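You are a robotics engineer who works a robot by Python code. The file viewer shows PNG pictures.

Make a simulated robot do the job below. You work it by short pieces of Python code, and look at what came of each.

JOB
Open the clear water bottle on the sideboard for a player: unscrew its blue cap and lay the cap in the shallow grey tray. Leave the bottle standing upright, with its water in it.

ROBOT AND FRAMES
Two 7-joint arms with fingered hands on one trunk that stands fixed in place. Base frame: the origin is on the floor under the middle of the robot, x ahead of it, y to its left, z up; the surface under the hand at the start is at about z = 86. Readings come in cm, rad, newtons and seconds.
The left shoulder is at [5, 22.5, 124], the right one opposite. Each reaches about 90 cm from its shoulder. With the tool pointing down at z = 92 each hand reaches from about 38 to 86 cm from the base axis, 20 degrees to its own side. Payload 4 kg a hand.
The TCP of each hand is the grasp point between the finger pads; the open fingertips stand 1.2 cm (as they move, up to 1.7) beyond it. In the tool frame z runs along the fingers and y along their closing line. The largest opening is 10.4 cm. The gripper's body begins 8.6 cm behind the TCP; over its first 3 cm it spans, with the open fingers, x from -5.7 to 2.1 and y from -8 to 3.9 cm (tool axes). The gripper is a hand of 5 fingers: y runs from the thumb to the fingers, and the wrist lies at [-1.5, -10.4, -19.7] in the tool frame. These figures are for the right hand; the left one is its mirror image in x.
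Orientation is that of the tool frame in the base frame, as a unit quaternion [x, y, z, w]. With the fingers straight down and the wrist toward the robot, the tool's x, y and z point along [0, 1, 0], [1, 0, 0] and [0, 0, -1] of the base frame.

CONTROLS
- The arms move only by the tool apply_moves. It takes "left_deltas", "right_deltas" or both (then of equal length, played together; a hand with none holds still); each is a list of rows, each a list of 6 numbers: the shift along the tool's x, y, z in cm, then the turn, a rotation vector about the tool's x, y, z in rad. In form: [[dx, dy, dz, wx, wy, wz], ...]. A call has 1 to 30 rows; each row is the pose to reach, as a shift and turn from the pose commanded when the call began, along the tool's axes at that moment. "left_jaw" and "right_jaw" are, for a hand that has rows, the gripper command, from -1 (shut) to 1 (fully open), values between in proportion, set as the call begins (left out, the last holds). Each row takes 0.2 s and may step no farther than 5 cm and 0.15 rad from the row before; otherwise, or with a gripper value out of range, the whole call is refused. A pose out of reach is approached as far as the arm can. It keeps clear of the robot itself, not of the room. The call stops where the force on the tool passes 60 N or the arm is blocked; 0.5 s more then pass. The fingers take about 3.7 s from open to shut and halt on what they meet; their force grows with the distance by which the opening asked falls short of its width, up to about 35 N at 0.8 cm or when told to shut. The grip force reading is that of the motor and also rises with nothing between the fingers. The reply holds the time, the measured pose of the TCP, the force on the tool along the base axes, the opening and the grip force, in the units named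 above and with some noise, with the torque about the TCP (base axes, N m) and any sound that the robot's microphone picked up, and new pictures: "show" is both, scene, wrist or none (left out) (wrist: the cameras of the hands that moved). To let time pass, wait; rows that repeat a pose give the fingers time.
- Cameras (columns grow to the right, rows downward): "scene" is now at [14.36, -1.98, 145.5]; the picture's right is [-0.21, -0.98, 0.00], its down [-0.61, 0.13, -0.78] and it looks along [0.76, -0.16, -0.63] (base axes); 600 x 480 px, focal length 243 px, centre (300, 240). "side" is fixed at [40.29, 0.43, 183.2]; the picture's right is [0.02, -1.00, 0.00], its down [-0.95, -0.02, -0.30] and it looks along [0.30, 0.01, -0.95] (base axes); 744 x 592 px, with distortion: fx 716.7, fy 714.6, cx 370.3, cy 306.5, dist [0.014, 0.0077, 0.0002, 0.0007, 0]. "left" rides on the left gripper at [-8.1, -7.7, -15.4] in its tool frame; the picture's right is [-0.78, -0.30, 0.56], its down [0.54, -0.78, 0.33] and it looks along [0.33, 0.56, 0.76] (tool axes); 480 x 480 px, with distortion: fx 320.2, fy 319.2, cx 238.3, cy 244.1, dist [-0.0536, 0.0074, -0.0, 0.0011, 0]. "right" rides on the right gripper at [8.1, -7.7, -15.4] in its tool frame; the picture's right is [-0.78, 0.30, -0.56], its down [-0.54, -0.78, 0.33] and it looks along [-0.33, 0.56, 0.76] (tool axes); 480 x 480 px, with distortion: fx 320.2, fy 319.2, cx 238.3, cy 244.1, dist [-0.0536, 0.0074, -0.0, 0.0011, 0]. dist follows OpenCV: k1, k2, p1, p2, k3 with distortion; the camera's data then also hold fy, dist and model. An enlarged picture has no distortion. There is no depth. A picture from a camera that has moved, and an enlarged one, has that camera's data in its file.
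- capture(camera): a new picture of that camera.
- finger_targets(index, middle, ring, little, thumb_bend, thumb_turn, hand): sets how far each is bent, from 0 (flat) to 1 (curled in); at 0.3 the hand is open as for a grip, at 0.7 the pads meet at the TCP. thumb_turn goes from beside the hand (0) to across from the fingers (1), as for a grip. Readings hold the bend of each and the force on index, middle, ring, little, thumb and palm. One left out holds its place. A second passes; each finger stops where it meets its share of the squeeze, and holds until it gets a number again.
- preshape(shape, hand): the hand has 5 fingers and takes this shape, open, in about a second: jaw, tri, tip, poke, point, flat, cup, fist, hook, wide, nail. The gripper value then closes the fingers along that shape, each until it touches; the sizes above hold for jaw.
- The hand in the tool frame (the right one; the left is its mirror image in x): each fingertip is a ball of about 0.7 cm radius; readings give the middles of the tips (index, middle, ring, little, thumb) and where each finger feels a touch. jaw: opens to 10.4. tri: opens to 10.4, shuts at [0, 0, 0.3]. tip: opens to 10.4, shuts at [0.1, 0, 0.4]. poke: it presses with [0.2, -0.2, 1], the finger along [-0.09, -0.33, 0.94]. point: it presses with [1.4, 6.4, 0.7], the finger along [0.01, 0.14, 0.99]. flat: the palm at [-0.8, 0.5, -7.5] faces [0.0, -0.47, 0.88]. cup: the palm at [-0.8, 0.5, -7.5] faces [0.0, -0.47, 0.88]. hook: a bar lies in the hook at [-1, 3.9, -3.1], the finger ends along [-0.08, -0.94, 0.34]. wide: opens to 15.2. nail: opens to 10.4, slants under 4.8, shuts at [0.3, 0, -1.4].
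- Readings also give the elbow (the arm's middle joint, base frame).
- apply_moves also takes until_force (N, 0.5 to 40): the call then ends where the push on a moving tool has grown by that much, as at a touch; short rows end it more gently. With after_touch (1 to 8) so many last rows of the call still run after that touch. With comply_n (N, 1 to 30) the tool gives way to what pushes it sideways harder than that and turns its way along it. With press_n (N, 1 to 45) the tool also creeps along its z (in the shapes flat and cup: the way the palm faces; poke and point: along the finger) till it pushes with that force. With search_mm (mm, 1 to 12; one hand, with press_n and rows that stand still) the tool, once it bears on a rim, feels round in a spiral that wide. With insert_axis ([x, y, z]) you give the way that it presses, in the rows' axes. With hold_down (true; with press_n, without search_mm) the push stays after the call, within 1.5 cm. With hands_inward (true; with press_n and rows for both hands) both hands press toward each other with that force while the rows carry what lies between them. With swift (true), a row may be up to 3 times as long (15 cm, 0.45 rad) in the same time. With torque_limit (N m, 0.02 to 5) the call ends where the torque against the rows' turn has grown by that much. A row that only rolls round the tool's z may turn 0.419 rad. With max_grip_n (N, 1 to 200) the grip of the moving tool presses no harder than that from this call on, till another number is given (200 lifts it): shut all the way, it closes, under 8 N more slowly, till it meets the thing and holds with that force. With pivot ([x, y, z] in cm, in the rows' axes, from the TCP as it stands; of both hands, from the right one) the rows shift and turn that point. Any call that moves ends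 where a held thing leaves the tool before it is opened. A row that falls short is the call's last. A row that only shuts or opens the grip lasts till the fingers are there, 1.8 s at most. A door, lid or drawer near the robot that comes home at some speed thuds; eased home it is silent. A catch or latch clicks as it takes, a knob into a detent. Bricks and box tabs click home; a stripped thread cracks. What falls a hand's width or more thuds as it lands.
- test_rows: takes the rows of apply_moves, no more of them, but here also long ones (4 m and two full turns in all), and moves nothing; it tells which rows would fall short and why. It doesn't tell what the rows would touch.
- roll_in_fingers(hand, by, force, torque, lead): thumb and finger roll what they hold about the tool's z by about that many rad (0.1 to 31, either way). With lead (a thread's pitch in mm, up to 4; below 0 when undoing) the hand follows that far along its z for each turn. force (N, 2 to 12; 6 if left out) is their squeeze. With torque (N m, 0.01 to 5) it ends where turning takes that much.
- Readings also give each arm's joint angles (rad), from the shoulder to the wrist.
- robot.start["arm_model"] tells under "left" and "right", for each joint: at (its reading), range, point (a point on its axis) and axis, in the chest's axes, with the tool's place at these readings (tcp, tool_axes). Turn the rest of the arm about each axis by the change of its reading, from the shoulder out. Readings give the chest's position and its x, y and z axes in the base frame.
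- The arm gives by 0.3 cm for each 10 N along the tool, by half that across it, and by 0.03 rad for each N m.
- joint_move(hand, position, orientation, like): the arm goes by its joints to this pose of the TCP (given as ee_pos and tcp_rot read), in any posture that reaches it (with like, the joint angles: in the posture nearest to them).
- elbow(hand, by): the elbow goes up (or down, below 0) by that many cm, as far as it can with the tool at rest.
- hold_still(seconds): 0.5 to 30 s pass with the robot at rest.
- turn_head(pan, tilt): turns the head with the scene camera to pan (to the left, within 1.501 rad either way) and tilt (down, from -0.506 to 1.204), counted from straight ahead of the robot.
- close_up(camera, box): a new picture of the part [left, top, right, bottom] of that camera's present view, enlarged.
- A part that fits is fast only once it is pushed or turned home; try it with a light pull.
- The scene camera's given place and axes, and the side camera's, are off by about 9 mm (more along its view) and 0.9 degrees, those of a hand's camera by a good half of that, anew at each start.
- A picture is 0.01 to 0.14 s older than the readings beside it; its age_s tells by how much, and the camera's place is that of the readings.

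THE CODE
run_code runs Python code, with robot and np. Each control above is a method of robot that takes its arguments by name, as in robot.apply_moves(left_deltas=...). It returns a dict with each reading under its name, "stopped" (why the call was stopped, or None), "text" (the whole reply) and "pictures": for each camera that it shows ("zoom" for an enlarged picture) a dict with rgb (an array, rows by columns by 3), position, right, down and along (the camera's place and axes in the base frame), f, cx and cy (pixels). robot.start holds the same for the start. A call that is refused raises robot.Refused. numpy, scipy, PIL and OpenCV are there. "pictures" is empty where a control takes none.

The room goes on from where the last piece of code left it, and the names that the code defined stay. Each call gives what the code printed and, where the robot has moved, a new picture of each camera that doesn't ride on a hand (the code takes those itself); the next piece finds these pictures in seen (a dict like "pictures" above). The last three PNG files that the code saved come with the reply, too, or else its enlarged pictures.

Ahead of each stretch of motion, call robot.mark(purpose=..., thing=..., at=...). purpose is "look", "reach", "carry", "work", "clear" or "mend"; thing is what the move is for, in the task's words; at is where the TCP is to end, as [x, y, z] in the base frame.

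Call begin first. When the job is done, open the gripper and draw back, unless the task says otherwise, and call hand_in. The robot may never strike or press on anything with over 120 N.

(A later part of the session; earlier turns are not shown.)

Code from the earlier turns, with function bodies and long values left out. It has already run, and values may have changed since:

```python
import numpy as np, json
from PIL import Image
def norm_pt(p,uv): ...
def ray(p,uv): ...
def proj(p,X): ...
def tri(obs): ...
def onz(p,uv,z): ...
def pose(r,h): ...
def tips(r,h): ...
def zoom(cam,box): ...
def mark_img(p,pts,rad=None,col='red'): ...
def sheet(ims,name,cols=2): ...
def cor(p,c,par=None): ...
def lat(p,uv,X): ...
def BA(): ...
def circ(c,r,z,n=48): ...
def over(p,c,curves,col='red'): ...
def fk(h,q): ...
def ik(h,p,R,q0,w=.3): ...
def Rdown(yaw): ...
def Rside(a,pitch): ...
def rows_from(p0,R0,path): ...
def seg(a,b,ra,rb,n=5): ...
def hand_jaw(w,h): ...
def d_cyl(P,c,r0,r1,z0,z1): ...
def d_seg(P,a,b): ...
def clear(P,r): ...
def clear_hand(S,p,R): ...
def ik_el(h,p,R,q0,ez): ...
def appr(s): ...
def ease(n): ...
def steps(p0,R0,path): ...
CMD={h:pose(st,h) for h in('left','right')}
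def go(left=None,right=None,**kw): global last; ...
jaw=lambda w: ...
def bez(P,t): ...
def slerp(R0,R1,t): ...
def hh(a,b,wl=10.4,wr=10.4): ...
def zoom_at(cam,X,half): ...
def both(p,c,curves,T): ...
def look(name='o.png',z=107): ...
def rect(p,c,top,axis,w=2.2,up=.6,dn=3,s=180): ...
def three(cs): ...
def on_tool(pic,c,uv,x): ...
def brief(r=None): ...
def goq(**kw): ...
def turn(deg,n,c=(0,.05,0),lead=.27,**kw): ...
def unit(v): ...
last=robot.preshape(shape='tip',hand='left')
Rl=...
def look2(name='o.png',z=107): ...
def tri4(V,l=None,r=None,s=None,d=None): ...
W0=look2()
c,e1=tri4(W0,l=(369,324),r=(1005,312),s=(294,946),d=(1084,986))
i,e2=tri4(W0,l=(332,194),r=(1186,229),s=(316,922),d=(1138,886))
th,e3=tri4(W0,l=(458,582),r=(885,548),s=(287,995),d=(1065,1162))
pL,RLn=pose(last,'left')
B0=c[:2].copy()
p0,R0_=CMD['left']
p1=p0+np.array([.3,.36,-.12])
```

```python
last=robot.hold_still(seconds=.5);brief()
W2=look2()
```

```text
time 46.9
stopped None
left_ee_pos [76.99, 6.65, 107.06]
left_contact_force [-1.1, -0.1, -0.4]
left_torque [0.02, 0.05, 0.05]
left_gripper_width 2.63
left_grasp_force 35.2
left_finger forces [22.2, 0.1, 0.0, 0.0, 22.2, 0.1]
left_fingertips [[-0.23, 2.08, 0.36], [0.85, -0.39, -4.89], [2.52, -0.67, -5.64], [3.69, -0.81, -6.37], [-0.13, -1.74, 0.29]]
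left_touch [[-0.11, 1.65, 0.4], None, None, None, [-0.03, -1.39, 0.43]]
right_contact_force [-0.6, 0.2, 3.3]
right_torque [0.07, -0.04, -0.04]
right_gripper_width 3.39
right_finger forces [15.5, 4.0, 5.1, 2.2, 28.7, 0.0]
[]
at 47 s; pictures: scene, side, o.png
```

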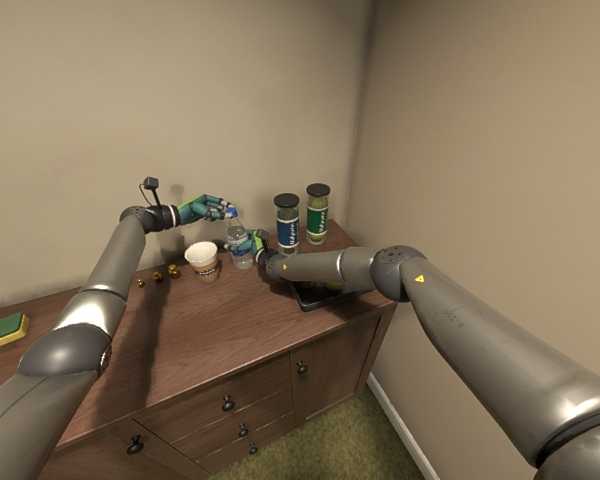

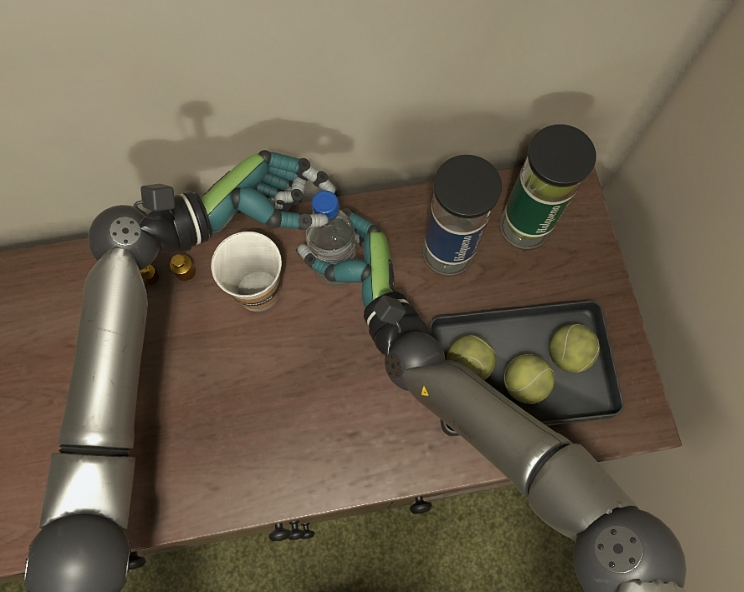

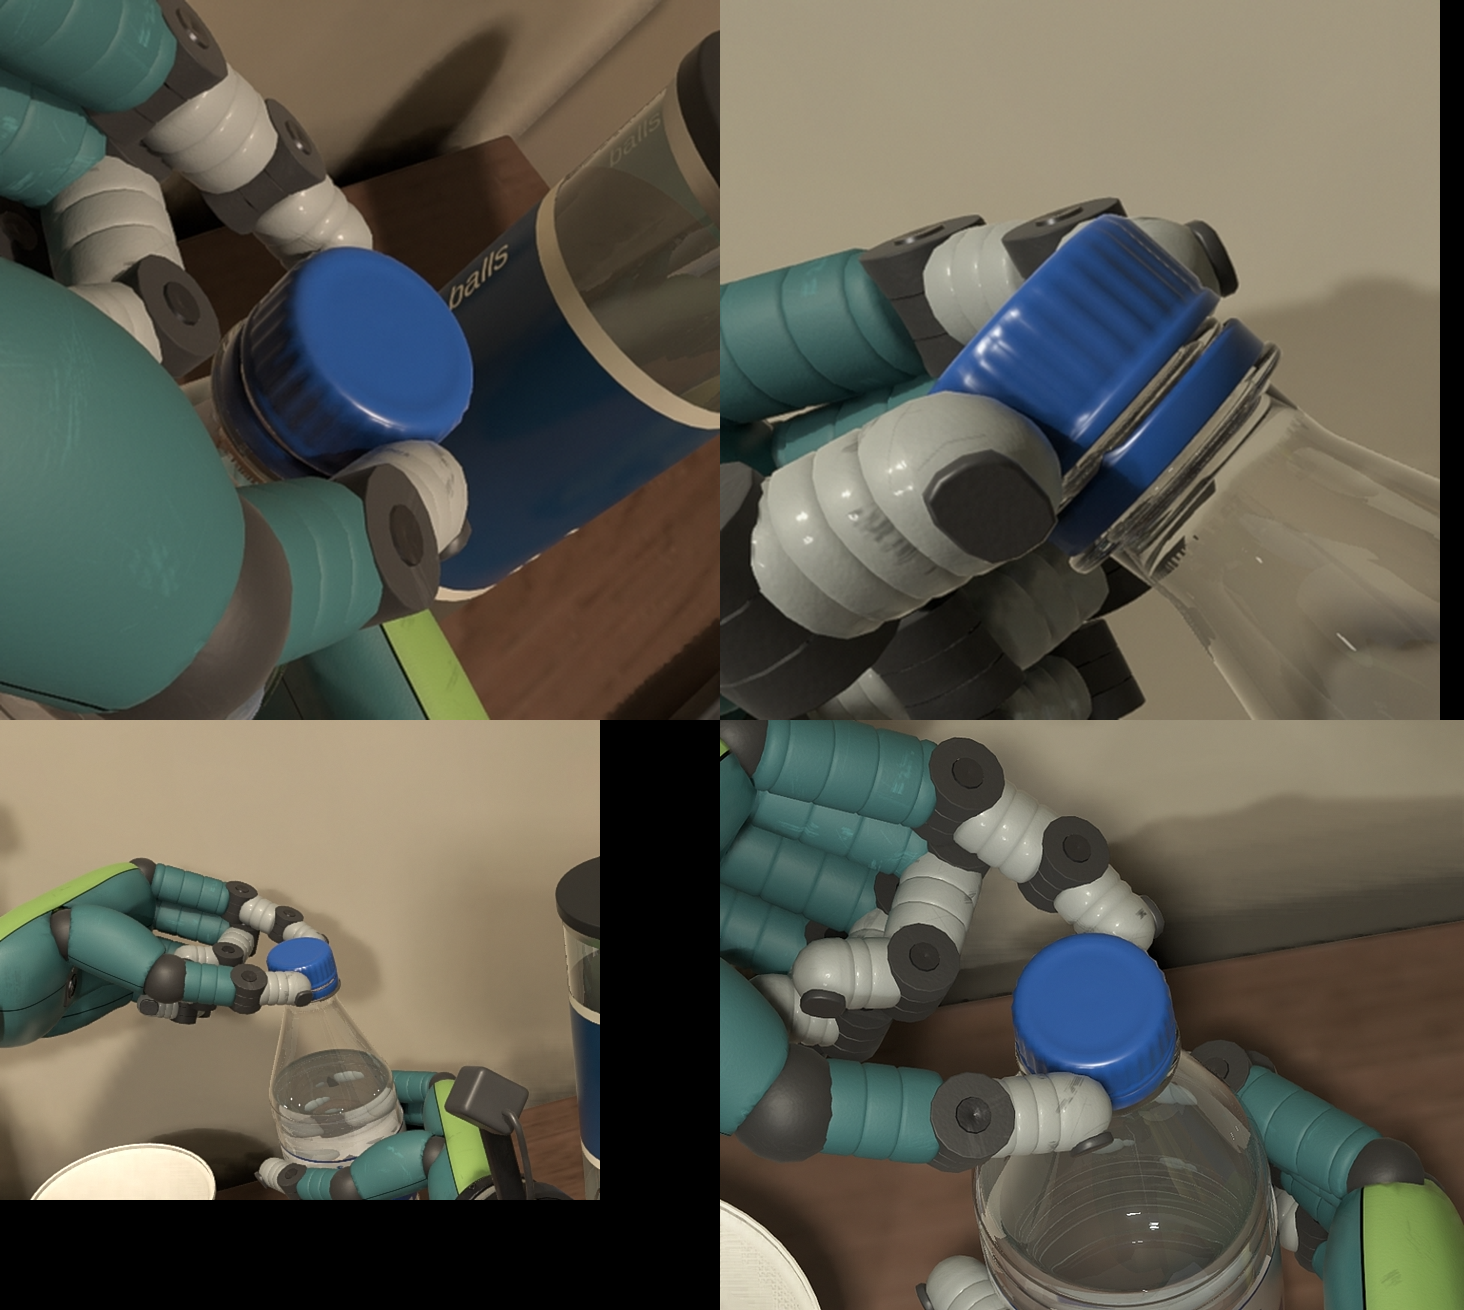

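```python
CC=(-.07,.14,.4)
turn(12,4,c=CC,torque_limit=1.5)
W3=look2()
```

```text
time 48.2
stopped None
left_ee_pos [76.81, 6.77, 107.07]
left_contact_force [-3.1, -0.2, 1.5]
left_torque [0.02, 0.11, -0.34]
left_gripper_width 2.51
left_grasp_force 34.8
left_finger forces [31.4, 0.0, 0.0, 0.1, 34.3, 0.0]
left_fingertips [[-0.08, 2.43, 0.39], [0.88, -0.31, -5.81], [2.48, -0.63, -6.41], [3.59, -0.52, -7.02], [0.15, -1.58, 0.19]]
left_touch [[-0.12, 1.99, 0.33], None, None, None, [0.11, -1.07, 0.2]]
right_contact_force [5.4, 0.9, 1.5]
right_torque [0.1, 0.07, 0.4]
right_gripper_width 3.35
right_finger forces [19.9, 4.6, 5.5, 2.7, 27.4, 0.1]
["left joints allow a turn about the tool's z of: [0.698, -1.396]"]
at 48 s; pictures: scene, side, o.png
```

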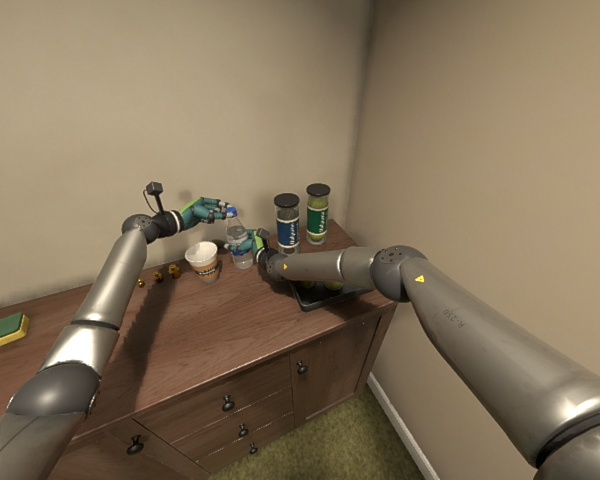

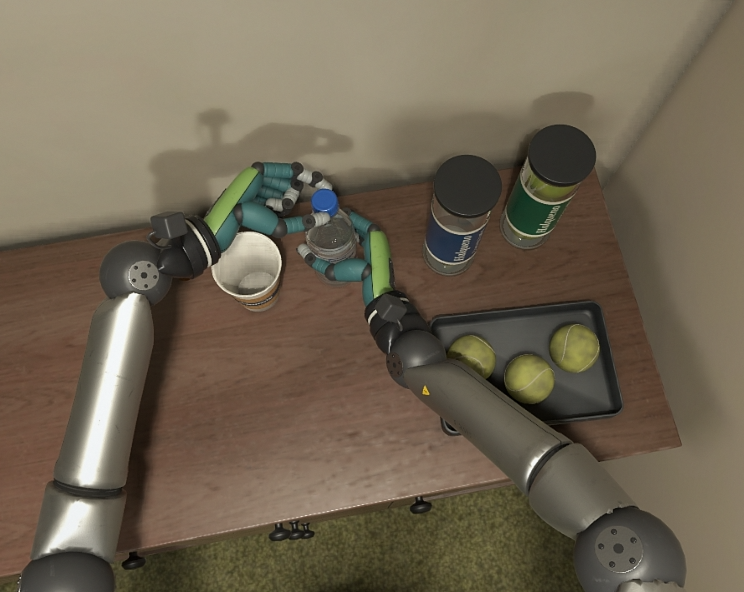

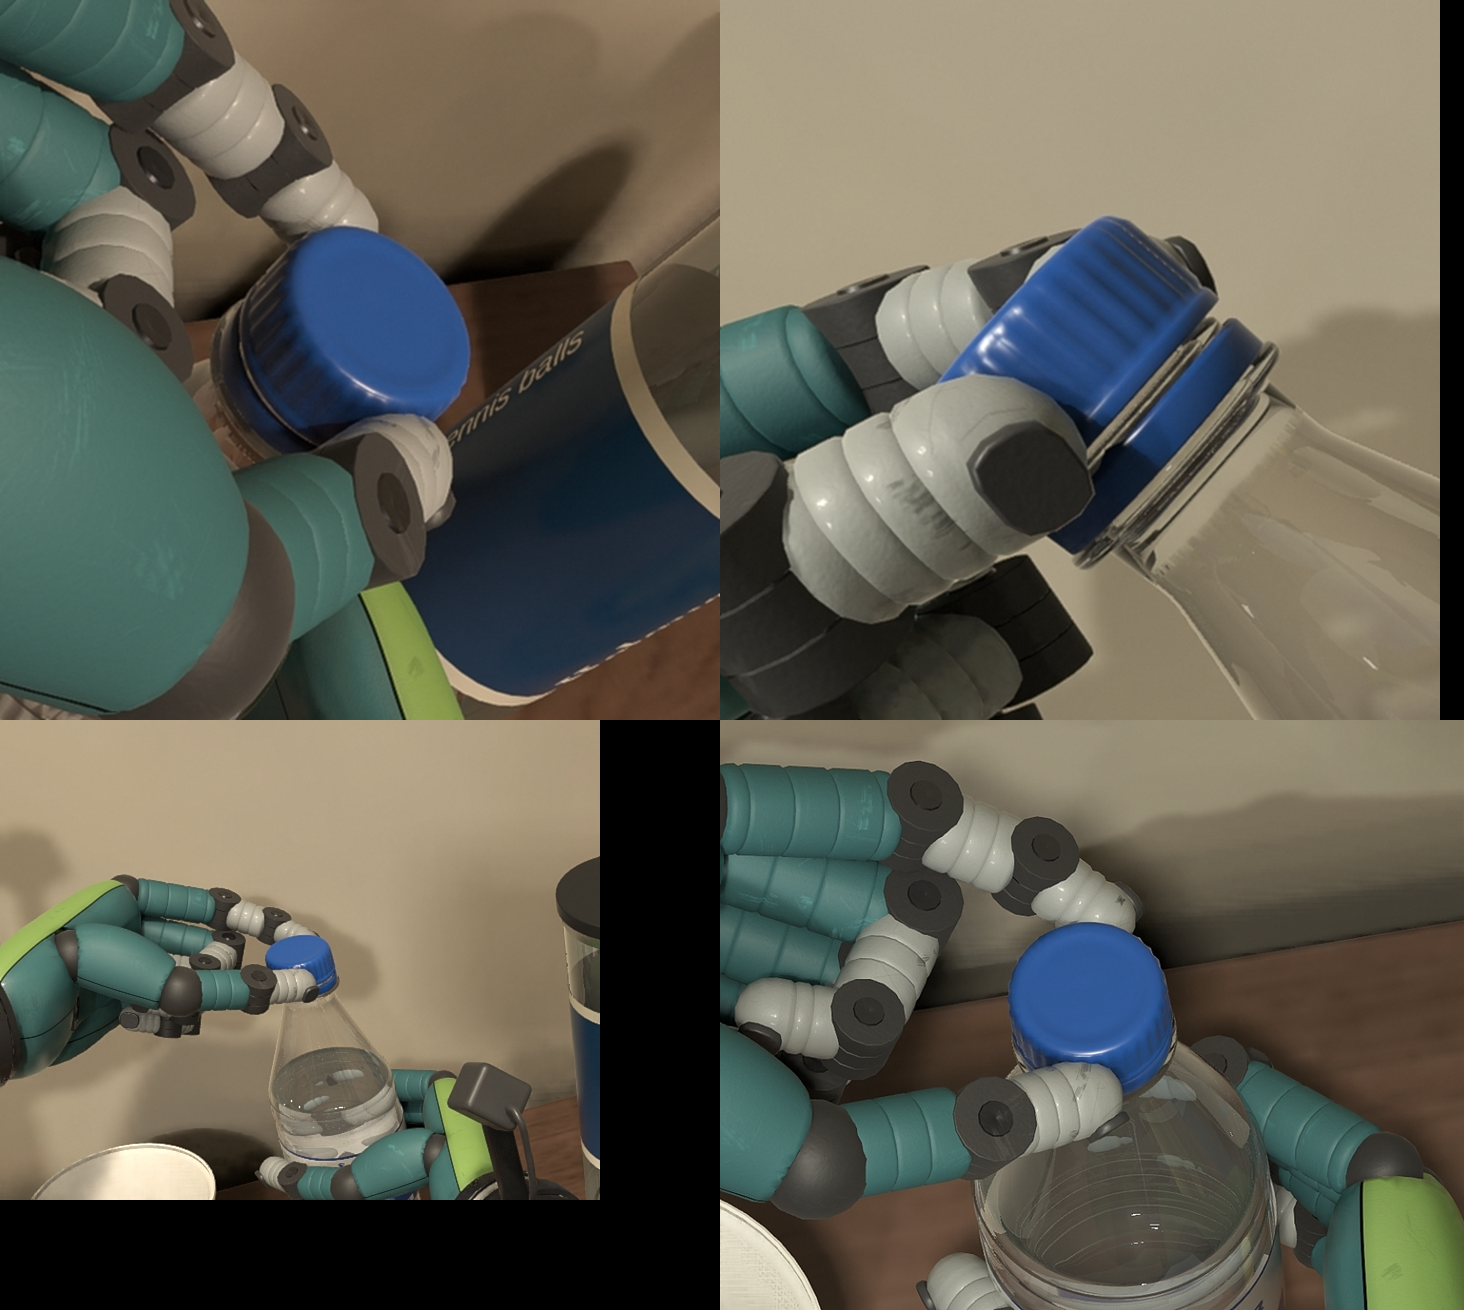

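```python
c2=np.array([77.0,6.3,107.77]);c3=np.array([77.25,6.38,107.77]);up=np.array([0,0,1.])
sheet([rect(W2[1],'right',c2,up),rect(W2[0],'left',c2,up),rect(W3[1],'right',c3,up),rect(W3[0],'left',c3,up)],'o.png')
```

```text
at 48 s; pictures: o.png
```

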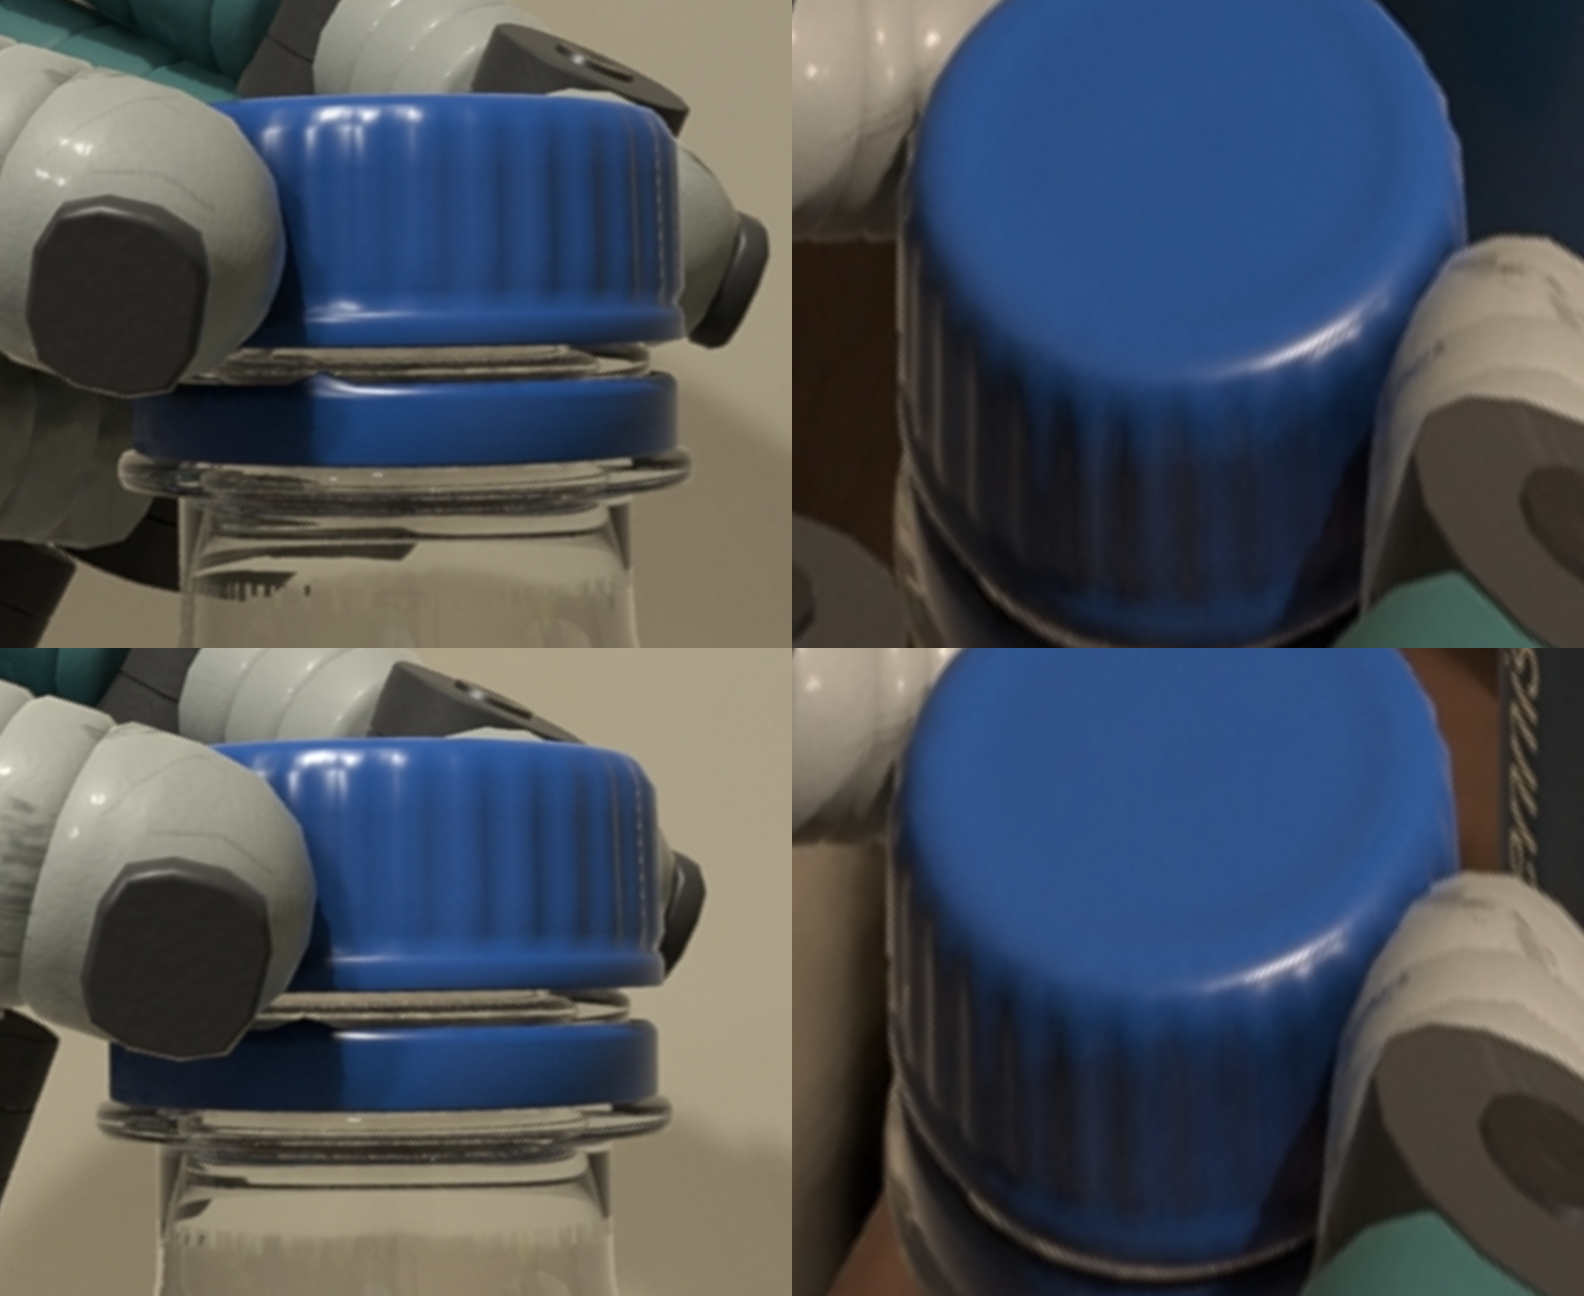

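```python
CC=(0,.4,.32)
turn(10,4,c=CC,torque_limit=1.5)
W4=look2()
sheet([rect(W3[1],'right',c3,up),rect(W4[1],'right',c3,up)],'r.png',cols=1)
```

```text
time 49.4
stopped None
left_ee_pos [76.67, 6.51, 107.04]
left_contact_force [-2.6, -2.1, -0.5]
left_torque [0.0, 0.03, -0.39]
left_gripper_width 2.62
left_grasp_force 34.8
left_finger forces [32.9, 0.0, 0.0, 0.1, 30.5, 0.0]
left_fingertips [[-0.01, 2.43, 0.47], [0.86, -0.24, -5.91], [2.47, -0.41, -6.56], [3.67, -0.53, -7.16], [0.04, -1.34, 0.07]]
left_touch [[-0.02, 2.1, 0.24], None, None, None, [0.11, -0.9, -0.05]]
right_contact_force [3.4, 2.0, 2.0]
right_torque [0.0, 0.06, 0.43]
right_gripper_width 3.35
right_finger forces [19.6, 4.4, 5.0, 2.7, 27.9, 0.0]
["left joints allow a turn about the tool's z of: [1.047, -1.571]"]
at 49 s; pictures: scene, side, o.png, r.png
```

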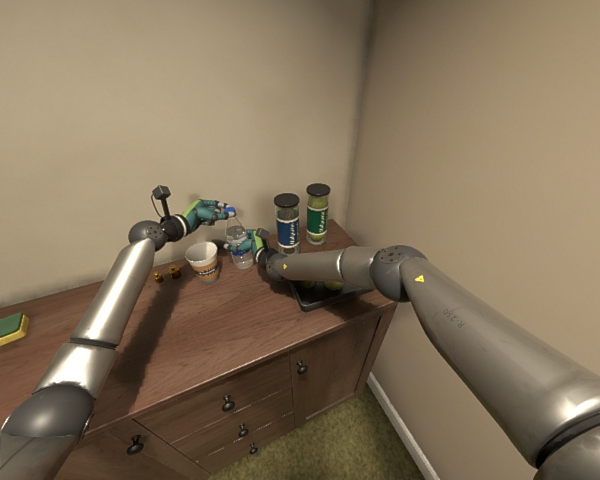

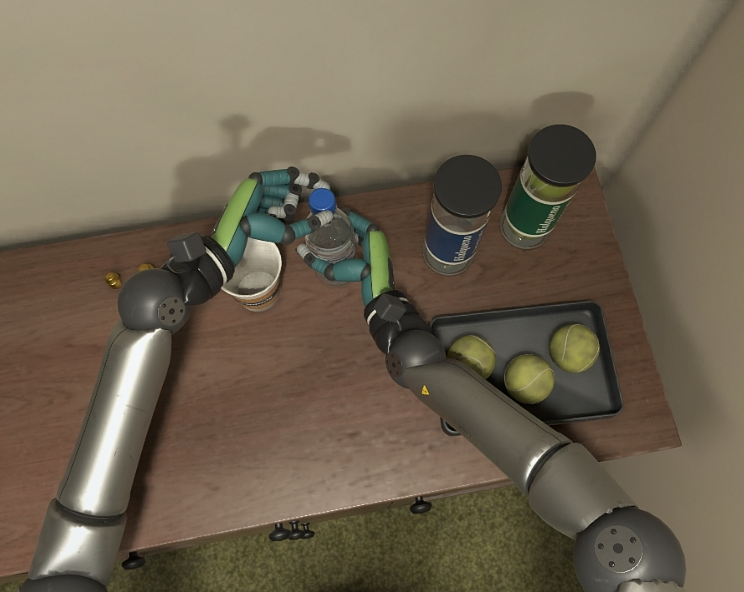

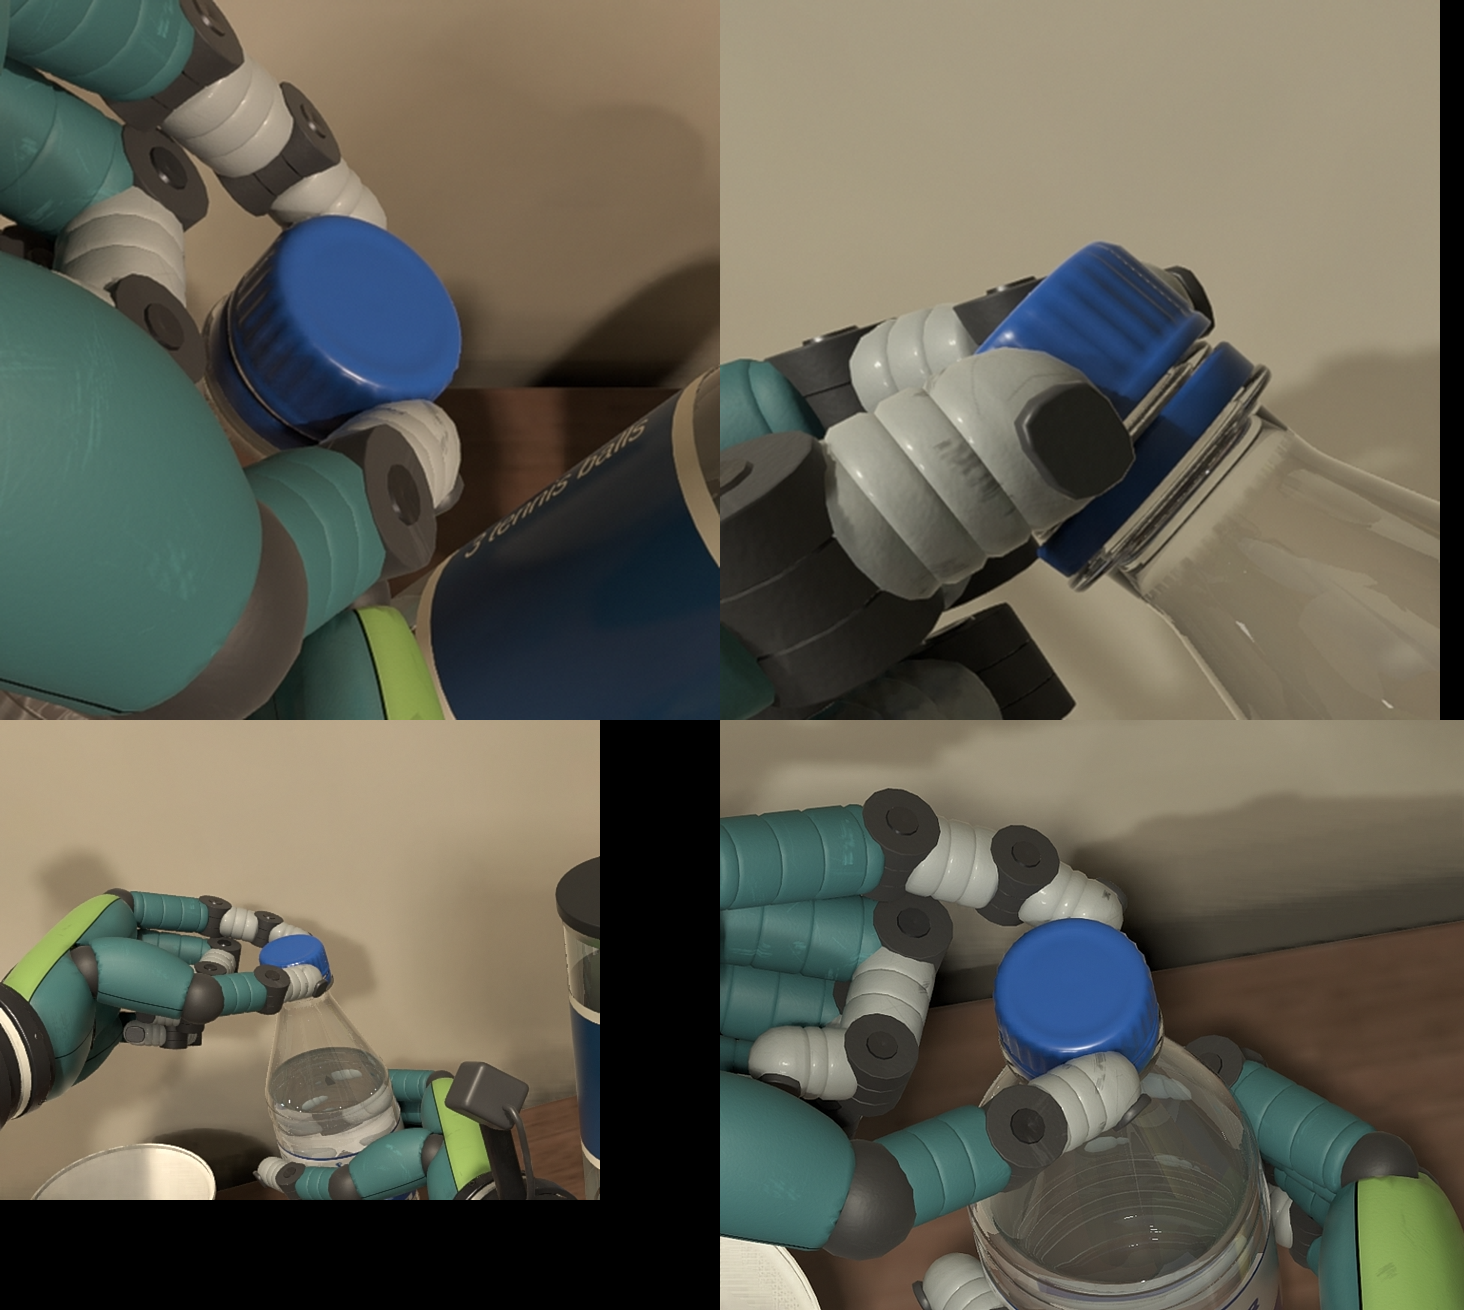

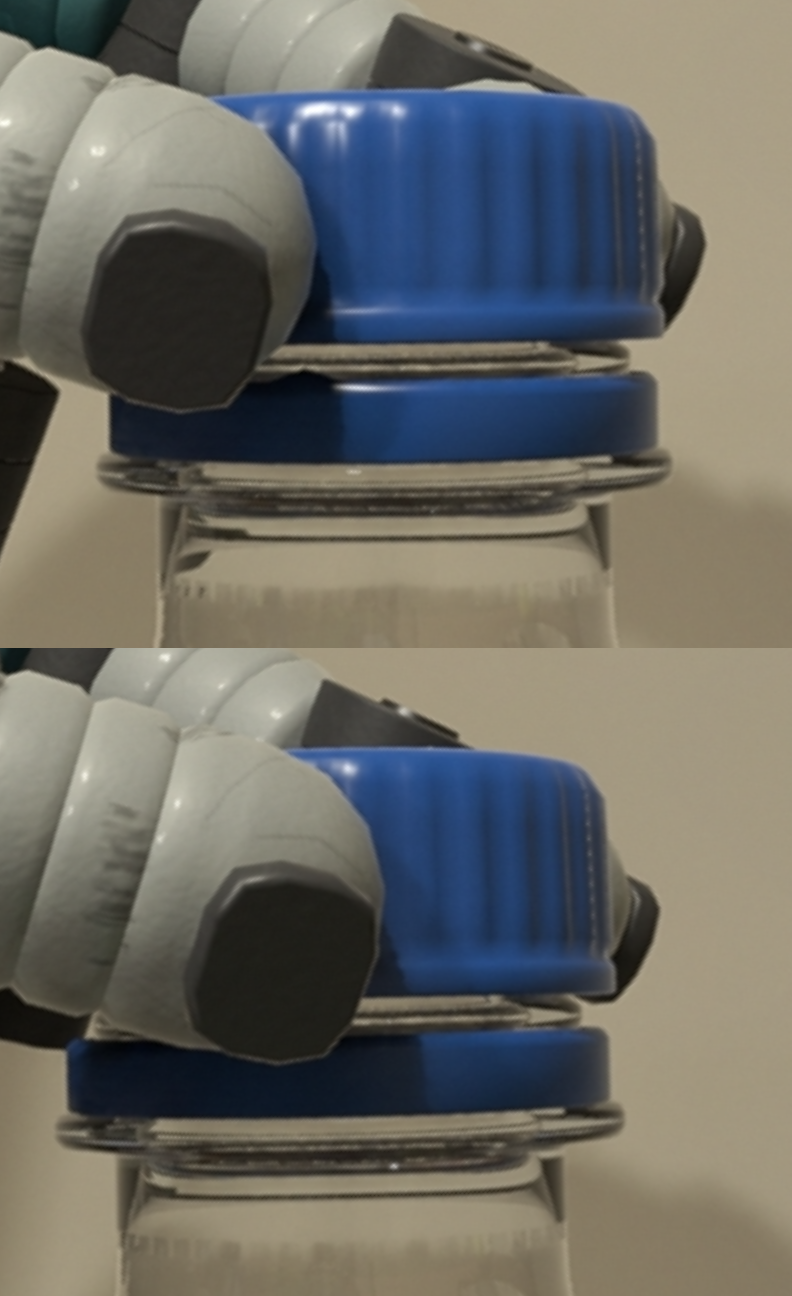

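```python
print(last['left_bend'])
def intool(X,r=None):
    p,R=pose(r or last,'left');return R.inv().apply(X-p)
for n,k in dict(cap=dict(l=(368,300),s=(287,948),d=(1074,984)),m_dip=dict(l=(162,325),d=(882,1042)),m_pip=dict(l=(170,166),d=(907,923)),i_dip=dict(l=(315,123),d=(1025,854)),i_pip=dict(l=(208,25),d=(901,821)),t_ip=dict(l=(403,494),d=(1026,1124))).items():
    X,e=tri4(W4,**k);print(n,X,intool(X),e)
print('at bend .93')
for n,k in dict(m_dip=dict(l=(203,297),d=(936,950)),m_pip=dict(l=(162,122),d=(972,823)),i_dip=dict(l=(305,93),d=(1087,808)),i_pip=dict(l=(203,5),d=(975,743)),t_ip=dict(l=(450,618),d=(964,1157))).items():
    X,e=tri4(W0,**k);print(n,RLn.inv().apply(X-pL),e)
H1=zoom('side',[170,150,360,300]);H2=zoom('scene',[140,175,260,271])
Image.fromarray(H1['rgb']).resize((1488,1180),Image.LANCZOS).save('h1.png');Image.fromarray(H2['rgb']).resize((1200,960),Image.LANCZOS).save('h2.png')
```

```text
[0.56, 1.0, 1.0, 1.0, 0.62, 1.0]
cap [ 77.28   6.8  107.92] [-0.78  0.66 -0.43] [0.03, 0.13, 0.14]
m_dip [ 75.69  10.22 108.39] [-0.11 -0.22 -4.06] [0.04, 0.04]
m_pip [ 78.35   9.92 108.15] [-0.12  2.34 -3.2 ] [0.03, 0.03]
i_dip [ 79.79   7.7  108.4 ] [-1.12  3.3  -0.93] [0.02, 0.02]
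i_pip [ 79.87   9.99 109.36] [-1.35  3.84 -3.34] [0.07, 0.07]
t_ip [ 73.94   7.36 108.69] [-1.15 -2.5  -1.83] [0.02, 0.02]
at bend .93
m_dip [-0.01  0.33 -3.08] [0.09, 0.09]
m_pip [ 0.02  3.15 -2.98] [0.11, 0.11]
i_dip [-1.15  3.67 -1.04] [0.09, 0.09]
i_pip [-1.39  4.04 -3.43] [0.16, 0.16]
t_ip [-1.18 -4.07 -1.78] [0.06, 0.06]
at 49 s; pictures: h1.png, h2.png
```

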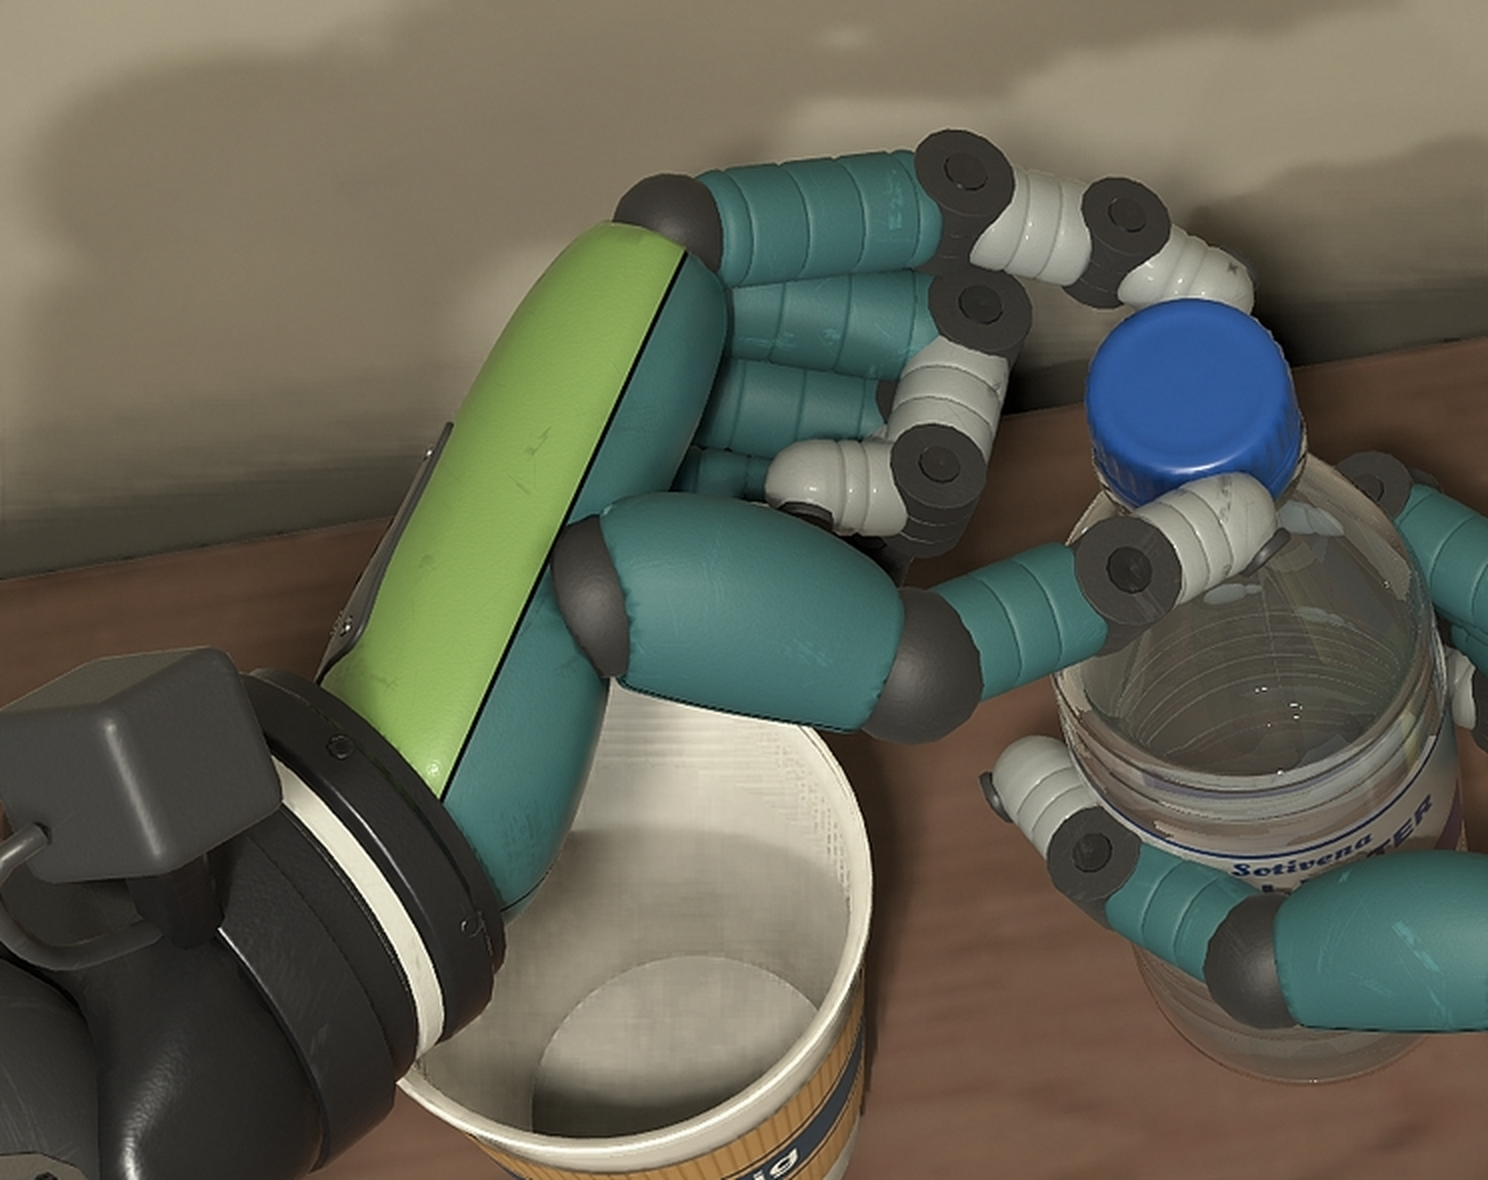

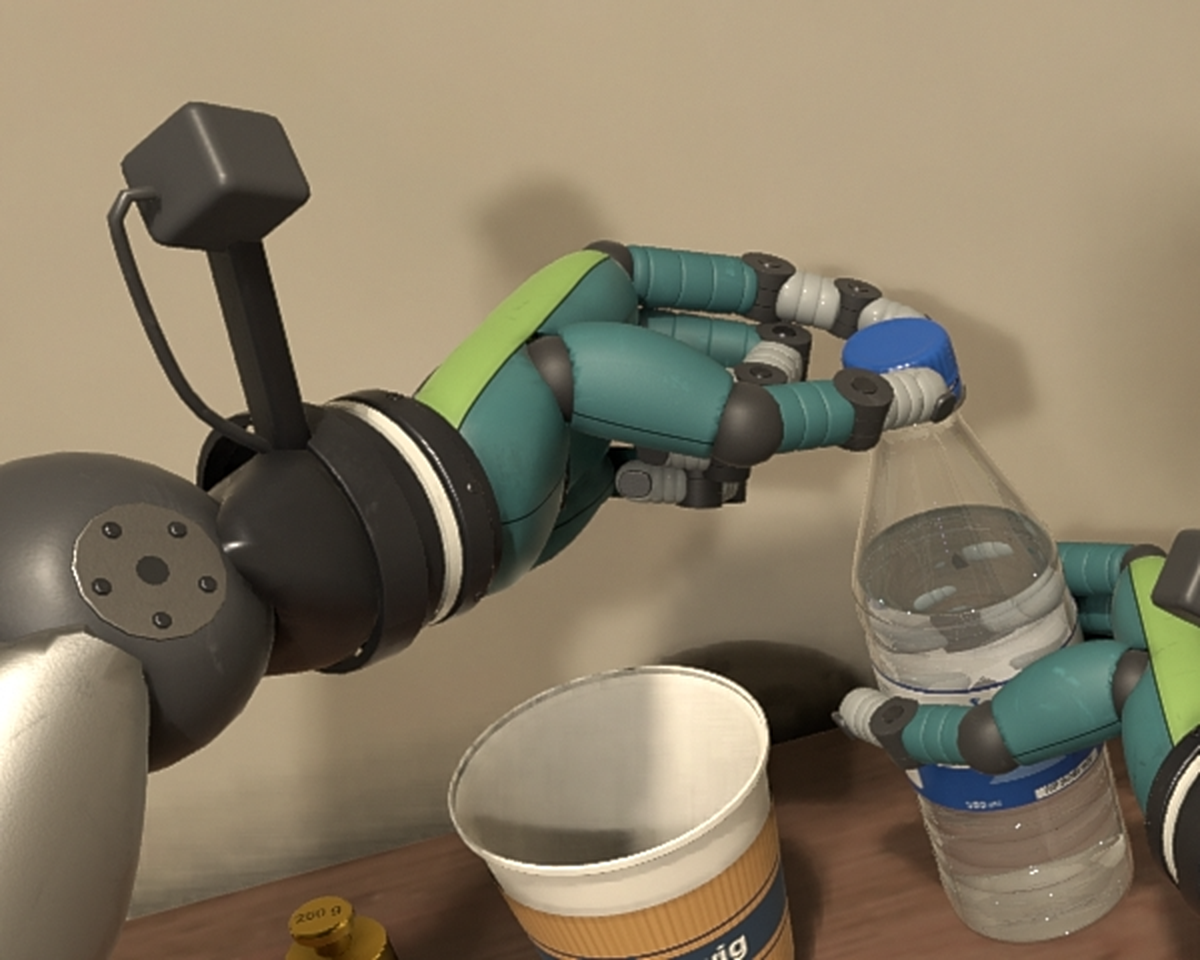

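```python
p0,R0_=CMD['left'];err=pose(last,'left')[0]-p0;print(err)
capM=np.array([77.1,6.45,107.25]);CC=(0,.25,-.6);c0=np.array([0,.4,.32])
a0=p0+R0_.apply(c0);lp=[]
for t in ease(8):
    R=Rl(12-20*t,72+8*t**2);s=t**2
    lp.append((a0+(capM+[.08,.05,.08]-a0)*s-R.apply(c0+(np.array(CC)-c0)*s),R))
print(steps(p0,R0_,lp),clear_hand(hand_jaw(4,'left'),*lp[-1]),hh(lp[-1],CMD['right'],4,4))
t=robot.test_rows(left_deltas=rows_from(p0,R0_,lp))['text'];print(t)
if t.startswith('every'):
    robot.mark(purpose='mend',thing='blue cap',at=lp[-1][0].tolist())
    goq(left=lp,left_jaw=jaw(3.7))
    W5=look2()
```

```text
[-0.29 -0.17 -0.12]
(np.float64(0.2), 0.063) {'cup': 6.2, 'bottle': 0.1, 'tube': 10.3, 'balls': 23.4, 'table': 16.2, 'wall': 4.3, 'tray': 21.9} 5.3
every row is in reach
left fingertips at the last pose, as now bent (base frame): [[79.2, 5.2, 107.1], [77.4, 11.9, 107.2], [77.4, 12.8, 105.8], [77.4, 13.5, 104.7], [75.5, 6.0, 107.1]]
time 51.5
stopped None
left_ee_pos [76.81, 5.94, 107.18]
left_contact_force [-0.8, 0.3, -0.2]
left_torque [-0.01, -0.03, -0.02]
left_gripper_width 3.53
left_grasp_force 0.1
left_finger forces [0.1, 0.1, 0.1, 0.0, 0.7, 0.0]
left_fingertips [[0.08, 2.59, 0.38], [0.86, -0.24, -5.91], [2.47, -0.41, -6.56], [3.67, -0.53, -7.16], [-0.03, -1.78, 0.02]]
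left_touch [None, None, None, None, [0.19, -1.12, -0.23]]
right_contact_force [1.8, 0.6, 2.1]
right_torque [0.09, 0.03, 0.05]
right_gripper_width 3.35
right_finger forces [17.3, 4.0, 4.7, 1.8, 28.7, 0.0]
["left joints allow a turn about the tool's z of: [0.349, -1.047]"]
at 51 s; pictures: scene, side, o.png
```

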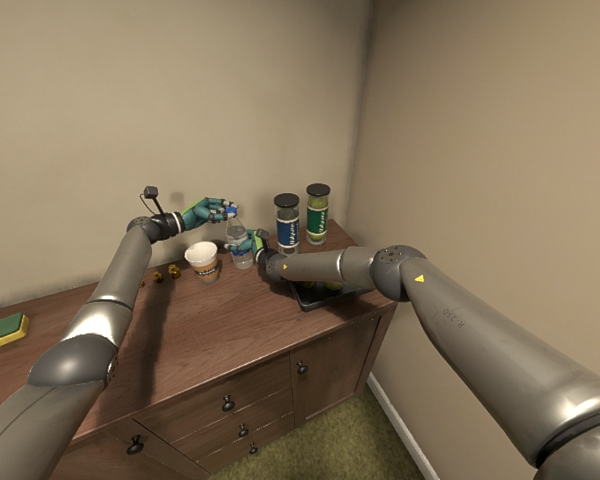

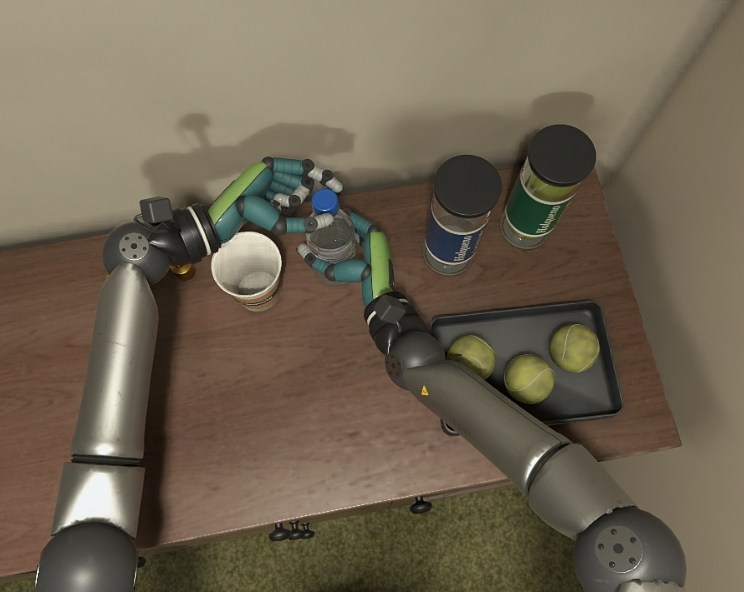

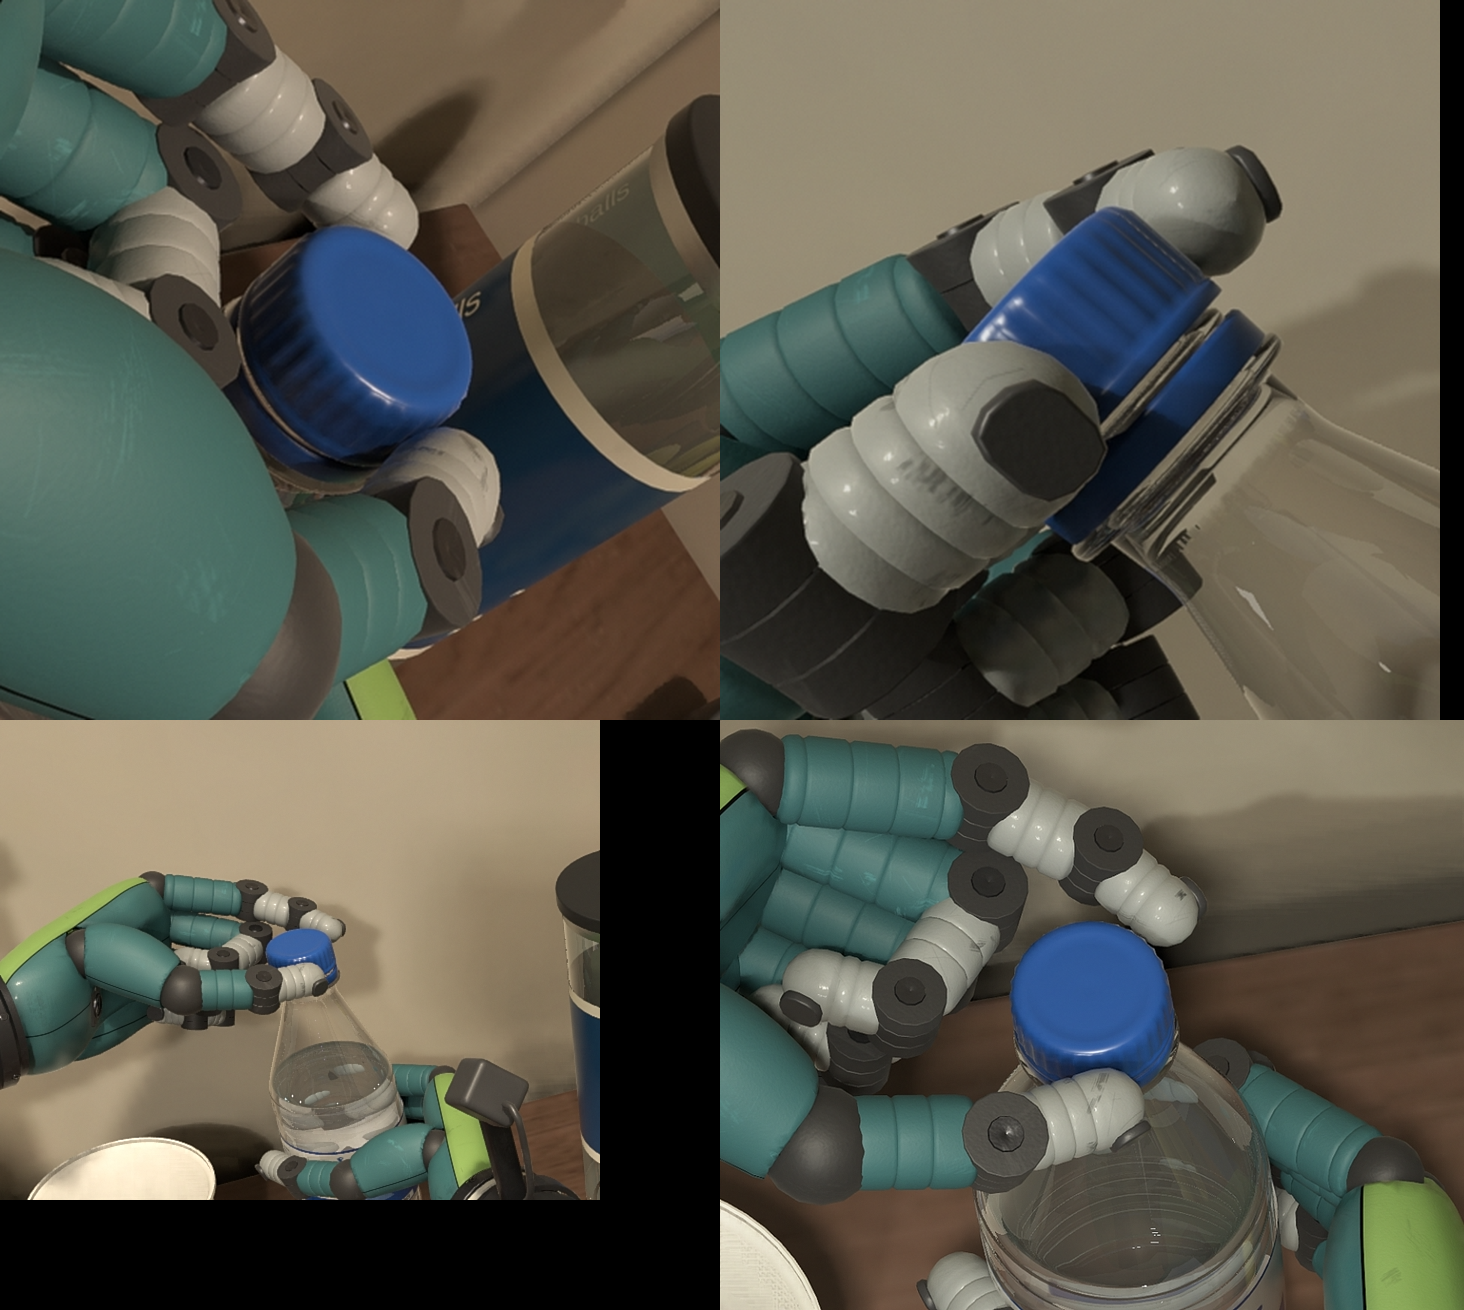

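```python
c,e=tri4(W5,l=(382,312),s=(298,942),d=(1090,989));print(c,intool(c-[0,0,.68]),e)
last=robot.finger_targets(middle=.89,hand='left');brief();print(last['left_bend'])
W6=look2()
```

```text
[ 77.33   6.42 107.75] [ 0.21  0.45 -0.52] [0.06, 0.09, 0.07]
time 52.8
stopped None
left_ee_pos [76.83, 5.96, 107.17]
left_contact_force [-1.9, 0.2, 0.2]
left_torque [0.05, -0.02, 0.06]
left_gripper_width 2.82
left_grasp_force 2.1
left_finger forces [0.0, 2.0, 0.0, 0.1, 1.6, 0.1]
left_fingertips [[0.08, 2.59, 0.38], [0.93, -1.45, -3.99], [2.47, -0.41, -6.56], [3.67, -0.53, -7.16], [-0.01, -1.7, 0.06]]
left_touch [None, [0.84, 0.51, -1.93], None, None, [0.06, -1.08, -0.33]]
right_contact_force [1.6, 0.2, 2.3]
right_torque [0.15, 0.04, 0.03]
right_gripper_width 3.38
right_finger forces [16.9, 5.6, 4.1, 2.3, 28.2, 0.1]
[]
[0.55, 0.9, 1.0, 1.0, 0.55, 1.0]
at 53 s; pictures: scene, side, o.png
```

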